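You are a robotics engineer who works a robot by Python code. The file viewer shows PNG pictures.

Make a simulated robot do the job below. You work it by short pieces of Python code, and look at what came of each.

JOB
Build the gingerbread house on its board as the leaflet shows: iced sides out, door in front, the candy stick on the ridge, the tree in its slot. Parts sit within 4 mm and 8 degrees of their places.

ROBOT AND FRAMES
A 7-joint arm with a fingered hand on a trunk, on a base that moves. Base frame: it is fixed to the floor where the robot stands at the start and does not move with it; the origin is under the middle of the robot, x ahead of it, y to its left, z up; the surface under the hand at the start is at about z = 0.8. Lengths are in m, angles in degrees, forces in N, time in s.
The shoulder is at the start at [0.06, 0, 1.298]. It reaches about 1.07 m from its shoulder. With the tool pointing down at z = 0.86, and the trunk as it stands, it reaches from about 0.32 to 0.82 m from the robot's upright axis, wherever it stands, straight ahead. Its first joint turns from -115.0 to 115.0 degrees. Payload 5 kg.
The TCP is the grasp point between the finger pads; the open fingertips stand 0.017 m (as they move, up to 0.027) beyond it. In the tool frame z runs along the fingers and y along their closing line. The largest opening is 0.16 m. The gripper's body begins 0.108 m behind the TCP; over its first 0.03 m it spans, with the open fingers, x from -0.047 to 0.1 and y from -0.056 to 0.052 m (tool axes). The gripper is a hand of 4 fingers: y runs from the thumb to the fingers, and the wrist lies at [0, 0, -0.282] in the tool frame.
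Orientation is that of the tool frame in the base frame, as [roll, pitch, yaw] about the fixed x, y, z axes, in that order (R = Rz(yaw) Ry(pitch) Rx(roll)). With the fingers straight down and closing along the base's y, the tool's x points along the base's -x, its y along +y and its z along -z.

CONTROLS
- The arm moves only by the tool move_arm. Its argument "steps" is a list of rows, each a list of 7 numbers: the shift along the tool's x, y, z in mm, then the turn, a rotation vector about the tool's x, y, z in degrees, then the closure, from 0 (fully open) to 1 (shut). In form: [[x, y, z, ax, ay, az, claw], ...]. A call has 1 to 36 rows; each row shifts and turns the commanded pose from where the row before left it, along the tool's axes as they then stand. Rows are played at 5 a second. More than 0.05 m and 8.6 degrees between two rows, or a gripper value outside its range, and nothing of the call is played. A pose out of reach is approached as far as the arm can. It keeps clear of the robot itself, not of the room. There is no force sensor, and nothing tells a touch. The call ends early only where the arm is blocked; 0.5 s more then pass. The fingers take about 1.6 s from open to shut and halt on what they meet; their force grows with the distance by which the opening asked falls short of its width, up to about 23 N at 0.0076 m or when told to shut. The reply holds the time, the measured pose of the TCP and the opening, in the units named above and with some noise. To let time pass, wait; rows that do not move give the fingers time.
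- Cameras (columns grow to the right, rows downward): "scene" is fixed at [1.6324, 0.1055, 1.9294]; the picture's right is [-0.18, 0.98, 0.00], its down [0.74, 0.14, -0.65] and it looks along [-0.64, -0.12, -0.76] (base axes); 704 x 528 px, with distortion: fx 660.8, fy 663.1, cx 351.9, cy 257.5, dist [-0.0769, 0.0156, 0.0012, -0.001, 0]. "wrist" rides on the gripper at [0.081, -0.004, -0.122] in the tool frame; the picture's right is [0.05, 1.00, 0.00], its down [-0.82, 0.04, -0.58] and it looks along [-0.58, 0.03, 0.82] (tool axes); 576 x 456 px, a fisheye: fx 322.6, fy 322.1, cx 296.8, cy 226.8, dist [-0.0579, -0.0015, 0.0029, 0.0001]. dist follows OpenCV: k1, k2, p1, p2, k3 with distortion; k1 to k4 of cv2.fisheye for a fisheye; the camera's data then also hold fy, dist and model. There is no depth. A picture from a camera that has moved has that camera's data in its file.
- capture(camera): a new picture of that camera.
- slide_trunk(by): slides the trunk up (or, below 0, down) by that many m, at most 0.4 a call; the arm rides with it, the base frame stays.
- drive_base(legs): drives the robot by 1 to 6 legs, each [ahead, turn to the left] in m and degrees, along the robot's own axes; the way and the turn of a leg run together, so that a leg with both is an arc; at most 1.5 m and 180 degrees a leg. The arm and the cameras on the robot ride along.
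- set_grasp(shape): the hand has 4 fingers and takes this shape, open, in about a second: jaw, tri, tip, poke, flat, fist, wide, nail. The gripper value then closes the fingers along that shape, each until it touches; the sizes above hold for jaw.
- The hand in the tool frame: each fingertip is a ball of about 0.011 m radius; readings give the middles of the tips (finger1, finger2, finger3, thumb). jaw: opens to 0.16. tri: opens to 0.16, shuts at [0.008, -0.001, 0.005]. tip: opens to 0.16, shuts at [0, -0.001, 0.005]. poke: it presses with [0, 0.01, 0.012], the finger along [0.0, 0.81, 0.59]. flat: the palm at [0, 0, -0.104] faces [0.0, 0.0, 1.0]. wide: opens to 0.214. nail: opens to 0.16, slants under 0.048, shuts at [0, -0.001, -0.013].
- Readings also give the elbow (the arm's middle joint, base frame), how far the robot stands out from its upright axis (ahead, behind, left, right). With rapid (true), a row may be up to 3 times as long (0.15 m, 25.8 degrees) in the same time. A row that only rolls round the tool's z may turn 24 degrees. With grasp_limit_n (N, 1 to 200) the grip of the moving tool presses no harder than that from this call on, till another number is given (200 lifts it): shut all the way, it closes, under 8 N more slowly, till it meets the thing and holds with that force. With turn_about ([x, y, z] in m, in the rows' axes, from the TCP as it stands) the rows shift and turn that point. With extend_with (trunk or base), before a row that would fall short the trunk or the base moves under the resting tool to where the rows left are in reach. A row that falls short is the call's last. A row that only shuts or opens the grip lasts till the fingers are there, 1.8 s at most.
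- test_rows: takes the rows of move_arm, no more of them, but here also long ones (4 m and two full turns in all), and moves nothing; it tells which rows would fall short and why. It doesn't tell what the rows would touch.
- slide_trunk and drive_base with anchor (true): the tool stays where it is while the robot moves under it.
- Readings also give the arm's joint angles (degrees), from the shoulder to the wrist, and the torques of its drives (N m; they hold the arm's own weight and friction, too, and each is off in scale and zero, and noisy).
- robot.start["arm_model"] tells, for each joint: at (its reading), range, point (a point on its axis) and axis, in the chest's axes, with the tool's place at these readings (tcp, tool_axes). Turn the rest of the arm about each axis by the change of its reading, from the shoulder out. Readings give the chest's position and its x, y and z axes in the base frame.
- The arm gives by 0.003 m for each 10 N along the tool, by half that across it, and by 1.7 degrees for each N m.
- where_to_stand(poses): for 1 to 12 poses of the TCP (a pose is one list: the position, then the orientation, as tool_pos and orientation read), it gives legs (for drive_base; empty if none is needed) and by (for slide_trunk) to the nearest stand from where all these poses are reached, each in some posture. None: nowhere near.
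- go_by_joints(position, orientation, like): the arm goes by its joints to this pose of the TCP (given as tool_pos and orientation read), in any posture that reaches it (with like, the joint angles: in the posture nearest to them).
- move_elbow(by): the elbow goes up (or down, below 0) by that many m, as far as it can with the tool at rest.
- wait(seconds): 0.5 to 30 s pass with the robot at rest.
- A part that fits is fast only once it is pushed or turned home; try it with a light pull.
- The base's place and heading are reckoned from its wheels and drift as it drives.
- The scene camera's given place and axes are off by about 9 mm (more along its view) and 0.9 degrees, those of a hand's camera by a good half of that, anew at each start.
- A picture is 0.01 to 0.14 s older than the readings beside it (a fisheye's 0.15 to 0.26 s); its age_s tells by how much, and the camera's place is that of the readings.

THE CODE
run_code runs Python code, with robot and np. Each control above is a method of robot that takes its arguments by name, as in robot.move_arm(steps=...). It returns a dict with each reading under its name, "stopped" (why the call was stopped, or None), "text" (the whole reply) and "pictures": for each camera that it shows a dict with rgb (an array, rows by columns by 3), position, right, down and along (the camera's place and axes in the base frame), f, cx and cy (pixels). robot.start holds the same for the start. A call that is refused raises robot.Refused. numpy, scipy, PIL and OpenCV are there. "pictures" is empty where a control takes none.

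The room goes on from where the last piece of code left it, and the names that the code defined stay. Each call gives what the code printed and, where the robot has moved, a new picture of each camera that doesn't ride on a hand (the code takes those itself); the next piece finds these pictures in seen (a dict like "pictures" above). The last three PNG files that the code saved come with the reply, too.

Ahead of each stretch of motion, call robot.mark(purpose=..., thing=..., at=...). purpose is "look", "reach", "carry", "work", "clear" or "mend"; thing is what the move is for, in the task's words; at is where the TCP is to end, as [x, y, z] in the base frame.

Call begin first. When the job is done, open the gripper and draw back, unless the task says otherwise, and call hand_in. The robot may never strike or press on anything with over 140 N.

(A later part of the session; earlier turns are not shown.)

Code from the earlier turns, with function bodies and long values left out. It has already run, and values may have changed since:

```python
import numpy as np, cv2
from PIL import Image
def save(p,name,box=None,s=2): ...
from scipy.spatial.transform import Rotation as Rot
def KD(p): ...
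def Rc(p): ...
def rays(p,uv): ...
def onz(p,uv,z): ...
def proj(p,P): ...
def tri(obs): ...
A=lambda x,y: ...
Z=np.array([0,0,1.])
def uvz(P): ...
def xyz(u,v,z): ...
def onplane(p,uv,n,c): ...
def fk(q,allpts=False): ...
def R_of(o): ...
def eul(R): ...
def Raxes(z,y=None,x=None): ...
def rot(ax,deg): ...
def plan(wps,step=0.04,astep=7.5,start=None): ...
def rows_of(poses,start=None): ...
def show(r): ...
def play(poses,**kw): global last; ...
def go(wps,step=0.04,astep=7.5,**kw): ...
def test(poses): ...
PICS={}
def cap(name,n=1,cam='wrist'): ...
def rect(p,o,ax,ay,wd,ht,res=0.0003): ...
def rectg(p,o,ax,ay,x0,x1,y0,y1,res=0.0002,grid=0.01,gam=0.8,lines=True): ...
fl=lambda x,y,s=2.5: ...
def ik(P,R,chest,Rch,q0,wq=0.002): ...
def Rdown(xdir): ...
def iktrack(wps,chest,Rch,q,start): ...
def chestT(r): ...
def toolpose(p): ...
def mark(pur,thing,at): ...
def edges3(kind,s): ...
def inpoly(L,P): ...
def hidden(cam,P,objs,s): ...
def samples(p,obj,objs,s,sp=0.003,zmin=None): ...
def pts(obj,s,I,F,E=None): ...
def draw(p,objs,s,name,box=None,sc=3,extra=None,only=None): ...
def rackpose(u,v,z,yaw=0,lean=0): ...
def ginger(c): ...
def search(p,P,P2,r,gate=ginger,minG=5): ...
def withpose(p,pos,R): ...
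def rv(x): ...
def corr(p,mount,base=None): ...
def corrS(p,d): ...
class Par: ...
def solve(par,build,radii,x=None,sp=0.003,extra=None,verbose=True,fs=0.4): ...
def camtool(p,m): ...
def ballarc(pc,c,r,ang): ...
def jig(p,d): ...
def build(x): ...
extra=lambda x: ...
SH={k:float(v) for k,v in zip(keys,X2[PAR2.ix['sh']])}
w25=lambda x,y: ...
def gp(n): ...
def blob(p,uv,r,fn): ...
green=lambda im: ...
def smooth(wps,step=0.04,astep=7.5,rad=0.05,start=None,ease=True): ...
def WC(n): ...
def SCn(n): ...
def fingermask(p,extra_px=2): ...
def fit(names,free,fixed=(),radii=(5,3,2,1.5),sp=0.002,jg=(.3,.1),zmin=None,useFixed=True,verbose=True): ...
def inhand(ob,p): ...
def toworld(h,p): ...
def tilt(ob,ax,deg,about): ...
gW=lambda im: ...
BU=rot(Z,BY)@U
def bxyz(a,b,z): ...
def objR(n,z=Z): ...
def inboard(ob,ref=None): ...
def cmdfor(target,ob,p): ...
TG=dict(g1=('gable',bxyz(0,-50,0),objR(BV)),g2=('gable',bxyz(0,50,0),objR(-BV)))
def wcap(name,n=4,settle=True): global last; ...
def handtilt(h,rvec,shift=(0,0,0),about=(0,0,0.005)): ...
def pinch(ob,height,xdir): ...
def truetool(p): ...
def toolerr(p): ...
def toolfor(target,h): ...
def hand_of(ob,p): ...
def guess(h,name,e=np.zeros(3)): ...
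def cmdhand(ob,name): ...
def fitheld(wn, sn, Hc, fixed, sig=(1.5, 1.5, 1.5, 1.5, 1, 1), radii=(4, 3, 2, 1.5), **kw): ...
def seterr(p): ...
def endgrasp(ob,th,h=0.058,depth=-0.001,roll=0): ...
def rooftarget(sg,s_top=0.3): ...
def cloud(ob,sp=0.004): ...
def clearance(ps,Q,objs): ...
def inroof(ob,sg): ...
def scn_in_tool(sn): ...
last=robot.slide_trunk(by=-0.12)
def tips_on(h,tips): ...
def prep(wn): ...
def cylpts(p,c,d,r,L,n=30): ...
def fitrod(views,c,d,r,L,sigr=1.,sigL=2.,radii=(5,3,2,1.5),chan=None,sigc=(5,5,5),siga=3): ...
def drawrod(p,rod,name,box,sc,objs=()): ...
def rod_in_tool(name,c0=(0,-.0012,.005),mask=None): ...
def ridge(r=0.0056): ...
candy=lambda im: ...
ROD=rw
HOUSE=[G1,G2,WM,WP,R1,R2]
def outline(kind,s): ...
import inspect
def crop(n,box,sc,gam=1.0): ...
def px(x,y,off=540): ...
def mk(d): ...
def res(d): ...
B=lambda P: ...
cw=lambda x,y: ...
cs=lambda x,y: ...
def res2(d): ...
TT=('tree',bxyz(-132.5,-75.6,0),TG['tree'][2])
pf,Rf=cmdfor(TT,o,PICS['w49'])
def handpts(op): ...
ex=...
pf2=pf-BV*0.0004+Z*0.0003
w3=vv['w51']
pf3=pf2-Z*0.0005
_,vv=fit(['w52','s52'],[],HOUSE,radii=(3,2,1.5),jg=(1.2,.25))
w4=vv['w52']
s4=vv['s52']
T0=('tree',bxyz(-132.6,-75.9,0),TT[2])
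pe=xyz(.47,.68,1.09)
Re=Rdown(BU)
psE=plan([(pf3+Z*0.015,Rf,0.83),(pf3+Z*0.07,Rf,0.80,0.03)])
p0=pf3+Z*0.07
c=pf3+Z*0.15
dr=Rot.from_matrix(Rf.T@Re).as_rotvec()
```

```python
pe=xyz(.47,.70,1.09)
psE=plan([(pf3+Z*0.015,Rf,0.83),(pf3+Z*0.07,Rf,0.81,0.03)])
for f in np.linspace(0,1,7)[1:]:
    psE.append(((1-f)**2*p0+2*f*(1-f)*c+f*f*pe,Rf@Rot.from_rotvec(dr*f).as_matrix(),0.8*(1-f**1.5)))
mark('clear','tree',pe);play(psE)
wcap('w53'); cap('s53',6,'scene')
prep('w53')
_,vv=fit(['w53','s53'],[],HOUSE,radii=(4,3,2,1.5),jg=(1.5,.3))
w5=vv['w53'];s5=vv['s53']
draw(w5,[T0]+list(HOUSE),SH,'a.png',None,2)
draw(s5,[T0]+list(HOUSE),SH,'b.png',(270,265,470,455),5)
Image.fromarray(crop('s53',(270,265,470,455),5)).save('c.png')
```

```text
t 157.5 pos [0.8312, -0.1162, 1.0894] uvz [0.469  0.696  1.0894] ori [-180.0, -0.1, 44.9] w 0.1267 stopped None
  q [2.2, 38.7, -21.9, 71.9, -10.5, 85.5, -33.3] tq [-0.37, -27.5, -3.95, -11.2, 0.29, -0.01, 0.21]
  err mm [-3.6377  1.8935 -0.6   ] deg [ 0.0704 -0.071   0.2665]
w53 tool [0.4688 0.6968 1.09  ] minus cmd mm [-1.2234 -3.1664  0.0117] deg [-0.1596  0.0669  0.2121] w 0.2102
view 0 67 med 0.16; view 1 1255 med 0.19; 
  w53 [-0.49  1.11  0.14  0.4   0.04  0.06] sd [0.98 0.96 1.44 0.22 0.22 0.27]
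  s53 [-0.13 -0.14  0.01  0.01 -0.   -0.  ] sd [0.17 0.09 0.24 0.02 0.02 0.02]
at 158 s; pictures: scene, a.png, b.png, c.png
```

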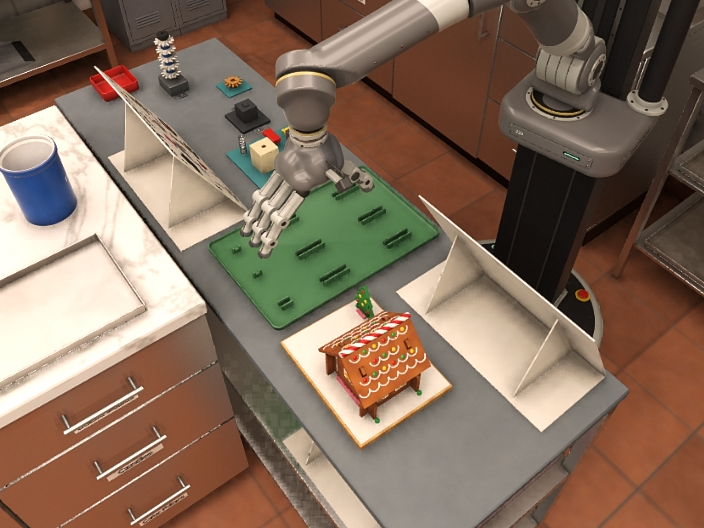

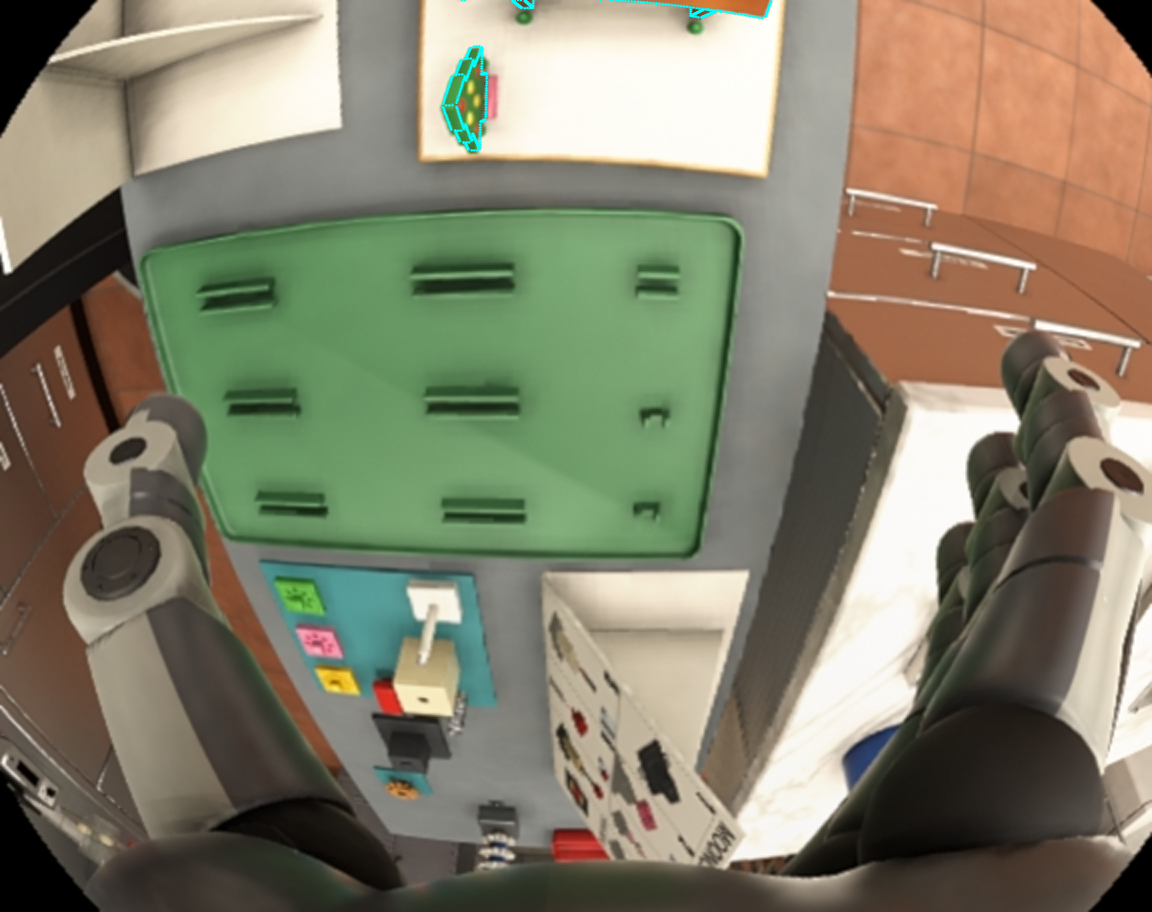

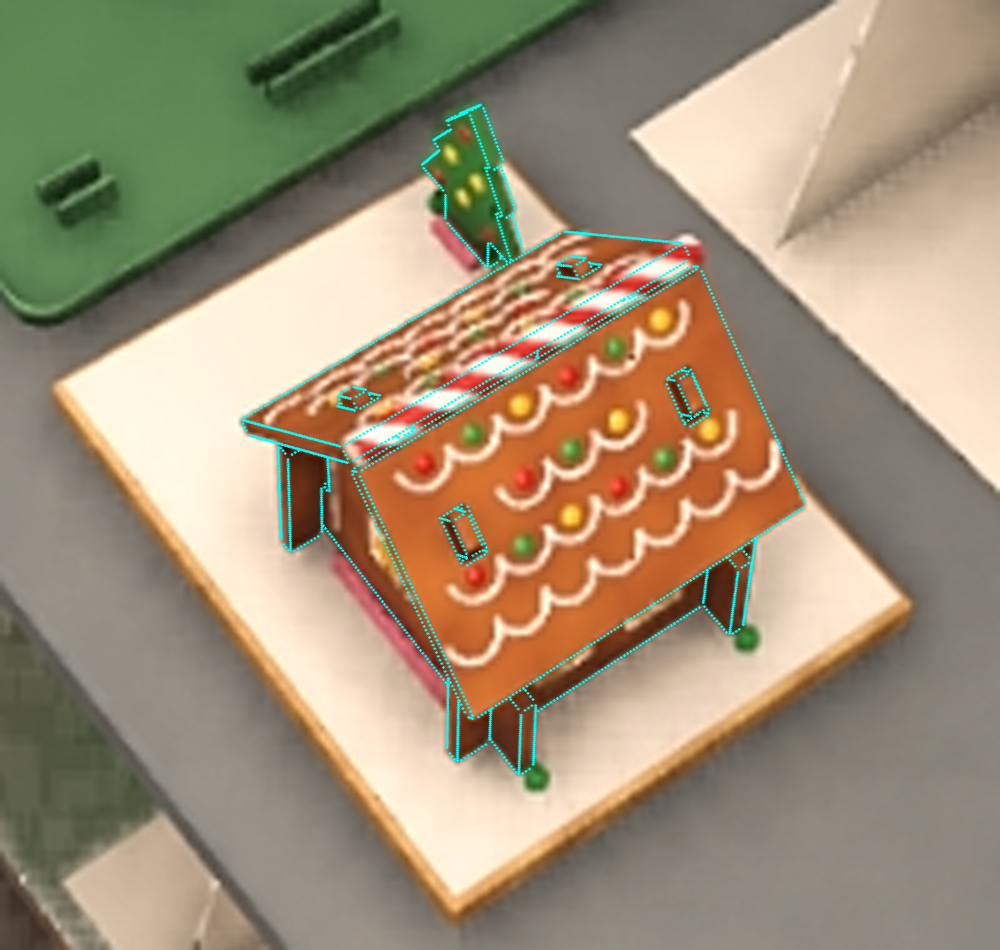

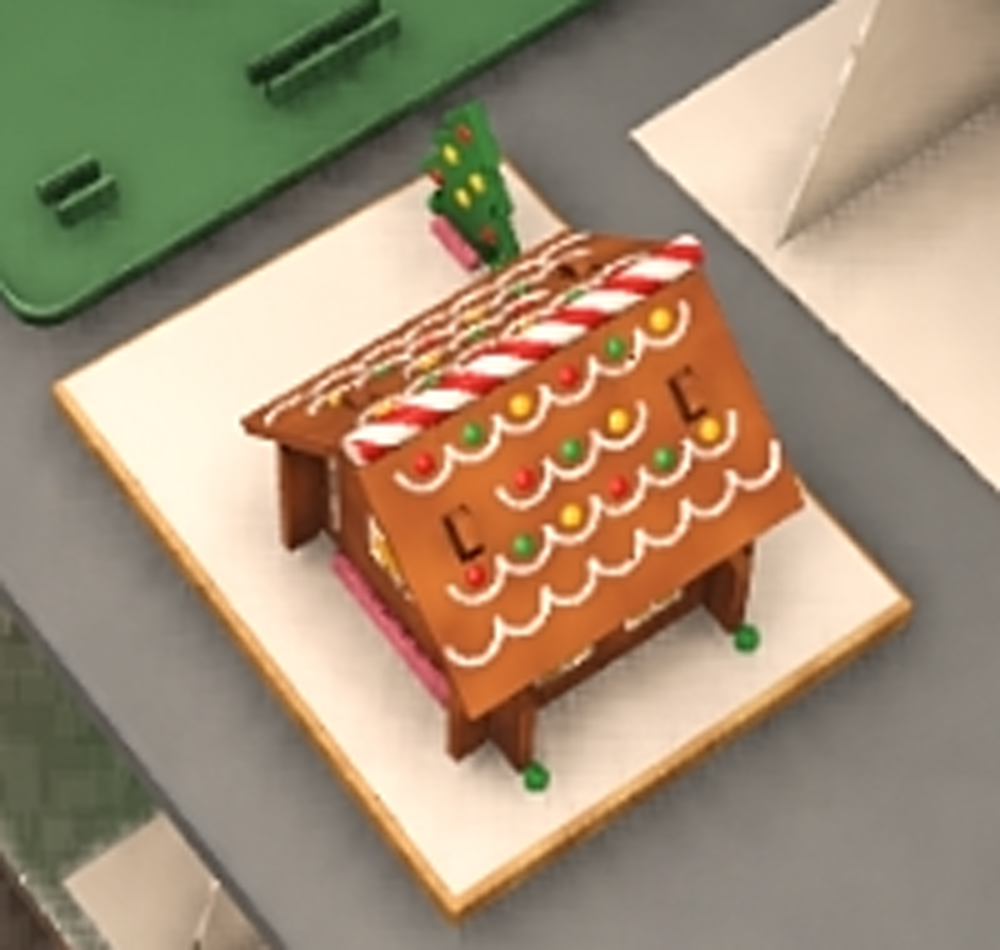

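```python
a=PICS['s0']['rgb'];b=PICS['s53']['rgb']
d=np.abs(cv2.GaussianBlur(a,(3,3),0).astype(int)-cv2.GaussianBlur(b,(3,3),0)).max(2)
Image.fromarray(np.vstack([np.hstack([a,b]),np.hstack([np.repeat(np.clip(d*4,0,255).astype(np.uint8)[...,None],3,2),np.zeros_like(a)])])).save('a.png')
print(TG.keys())
for ob in HOUSE:
    ds=[(np.linalg.norm(ob[1]-t[1]),k) for k,t in TG.items() if t[0]==ob[0]]
    k=min(ds)[1] if ds else None
    print(ob[0],k,inboard(ob,TG[k]) if k else inboard(ob))
print(ROD)
Image.fromarray(np.vstack([np.hstack([PICS[n]['rgb'] for n in ('w0','w1')]),np.hstack([PICS[n]['rgb'] for n in ('w2','w3')])])).save('b.png')
```

```text
dict_keys(['g1', 'g2', 'w-', 'w+', 'r+', 'r-', 'tree'])
gable g1 at [  0.2 -50.1   0. ] off [ 0.2 -0.1  0. ] turn [ 0.14  0.23 -0.07]
gable g2 at [ 0.8 49.2 -0. ] off [ 0.8 -0.8 -0. ] turn [ 0.38  0.15 -0.56]
wall w- at [-55.3   0.2   0.6] off [-0.7  0.4  0.6] turn [-0.56 -0.74  0.4 ]
wall w+ at [54.7 -0.8  0.2] off [-0.2 -0.8  0.2] turn [-0.03 -0.06 -0.22]
roof r+ at [73.7 -0.2 65.7] off [ 1.3 -0.   0.6] turn [-0.08  0.43  0.03]
roof r- at [-73.3  -1.9  65.7] off [-1.2 -1.5  0.7] turn [ 0.19  0.13 -0.1 ]
(array([0.9741, 0.0169, 0.9583]), array([-0.7011,  0.713 ,  0.0025]), np.float64(0.0057754061955481205), np.float64(0.0751584668754287))
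at 158 s; pictures: a.png, b.png
```

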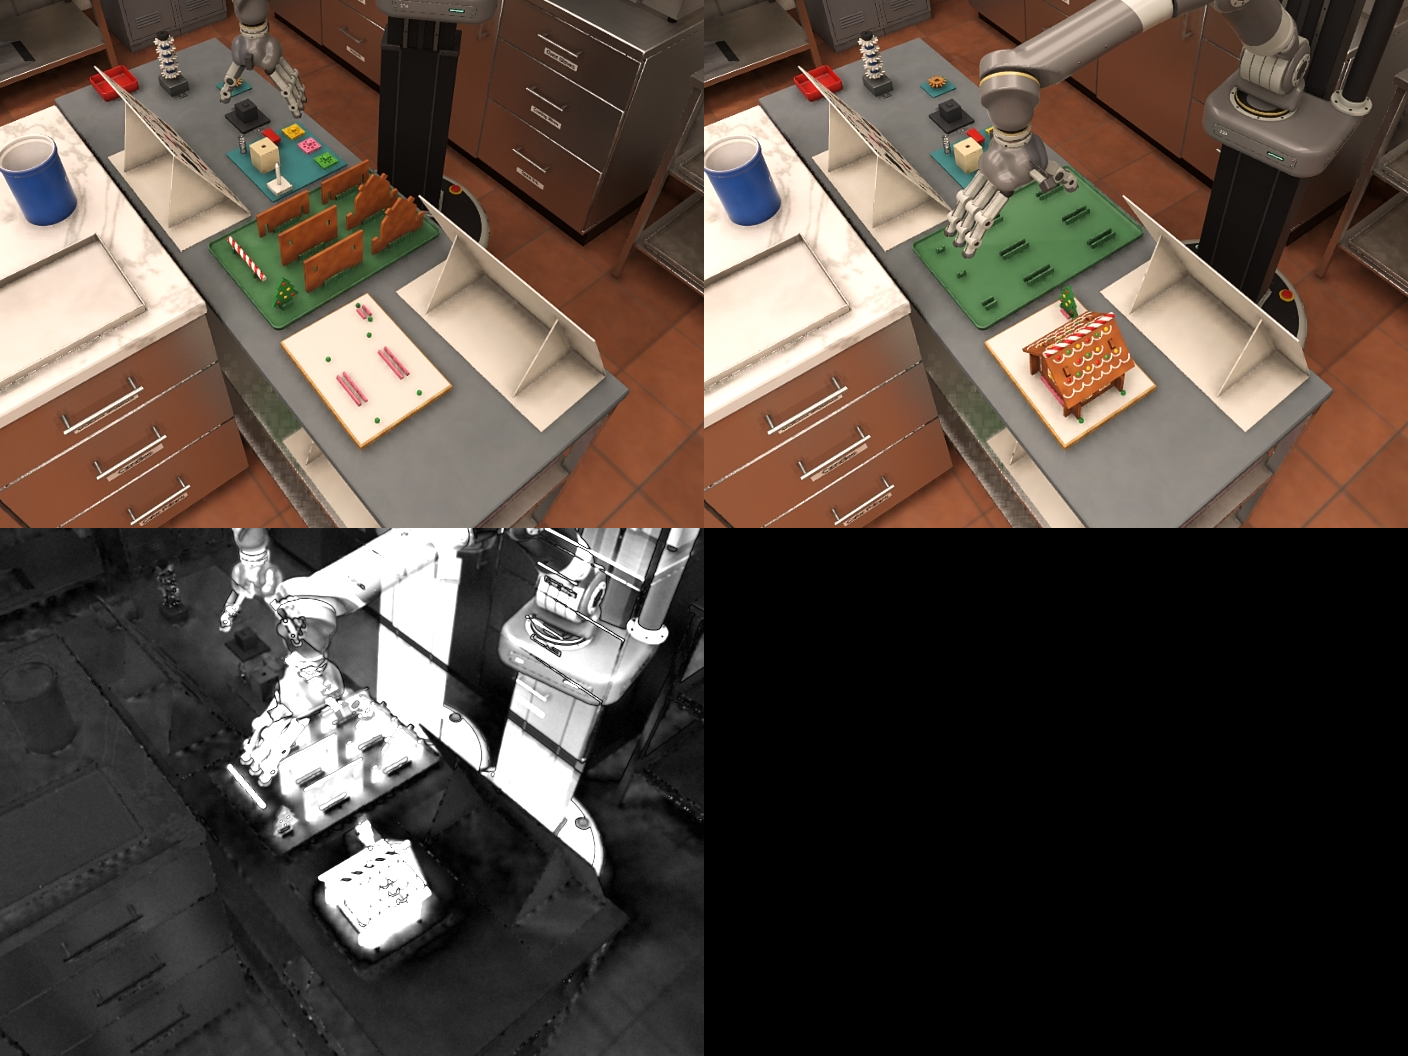

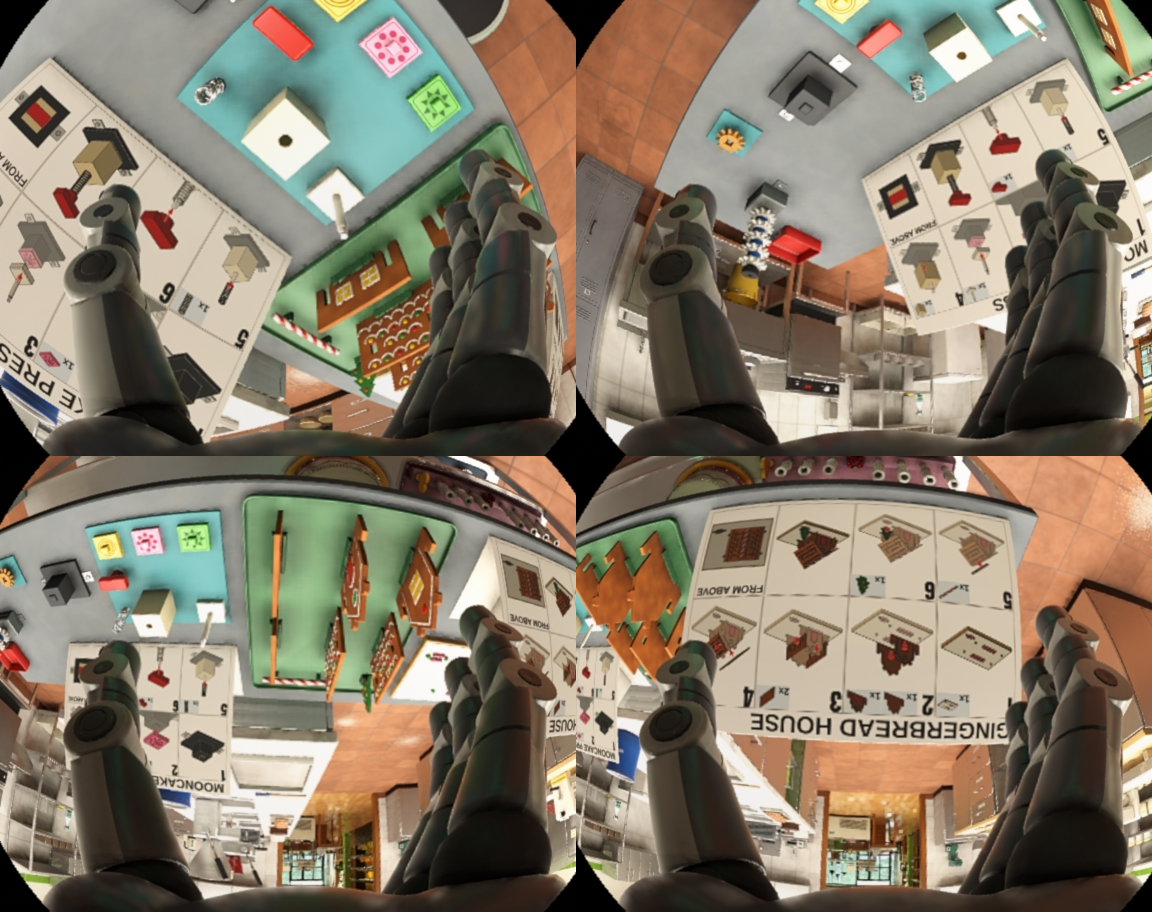

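Request:
hand_in()

```text
Handed in.
```

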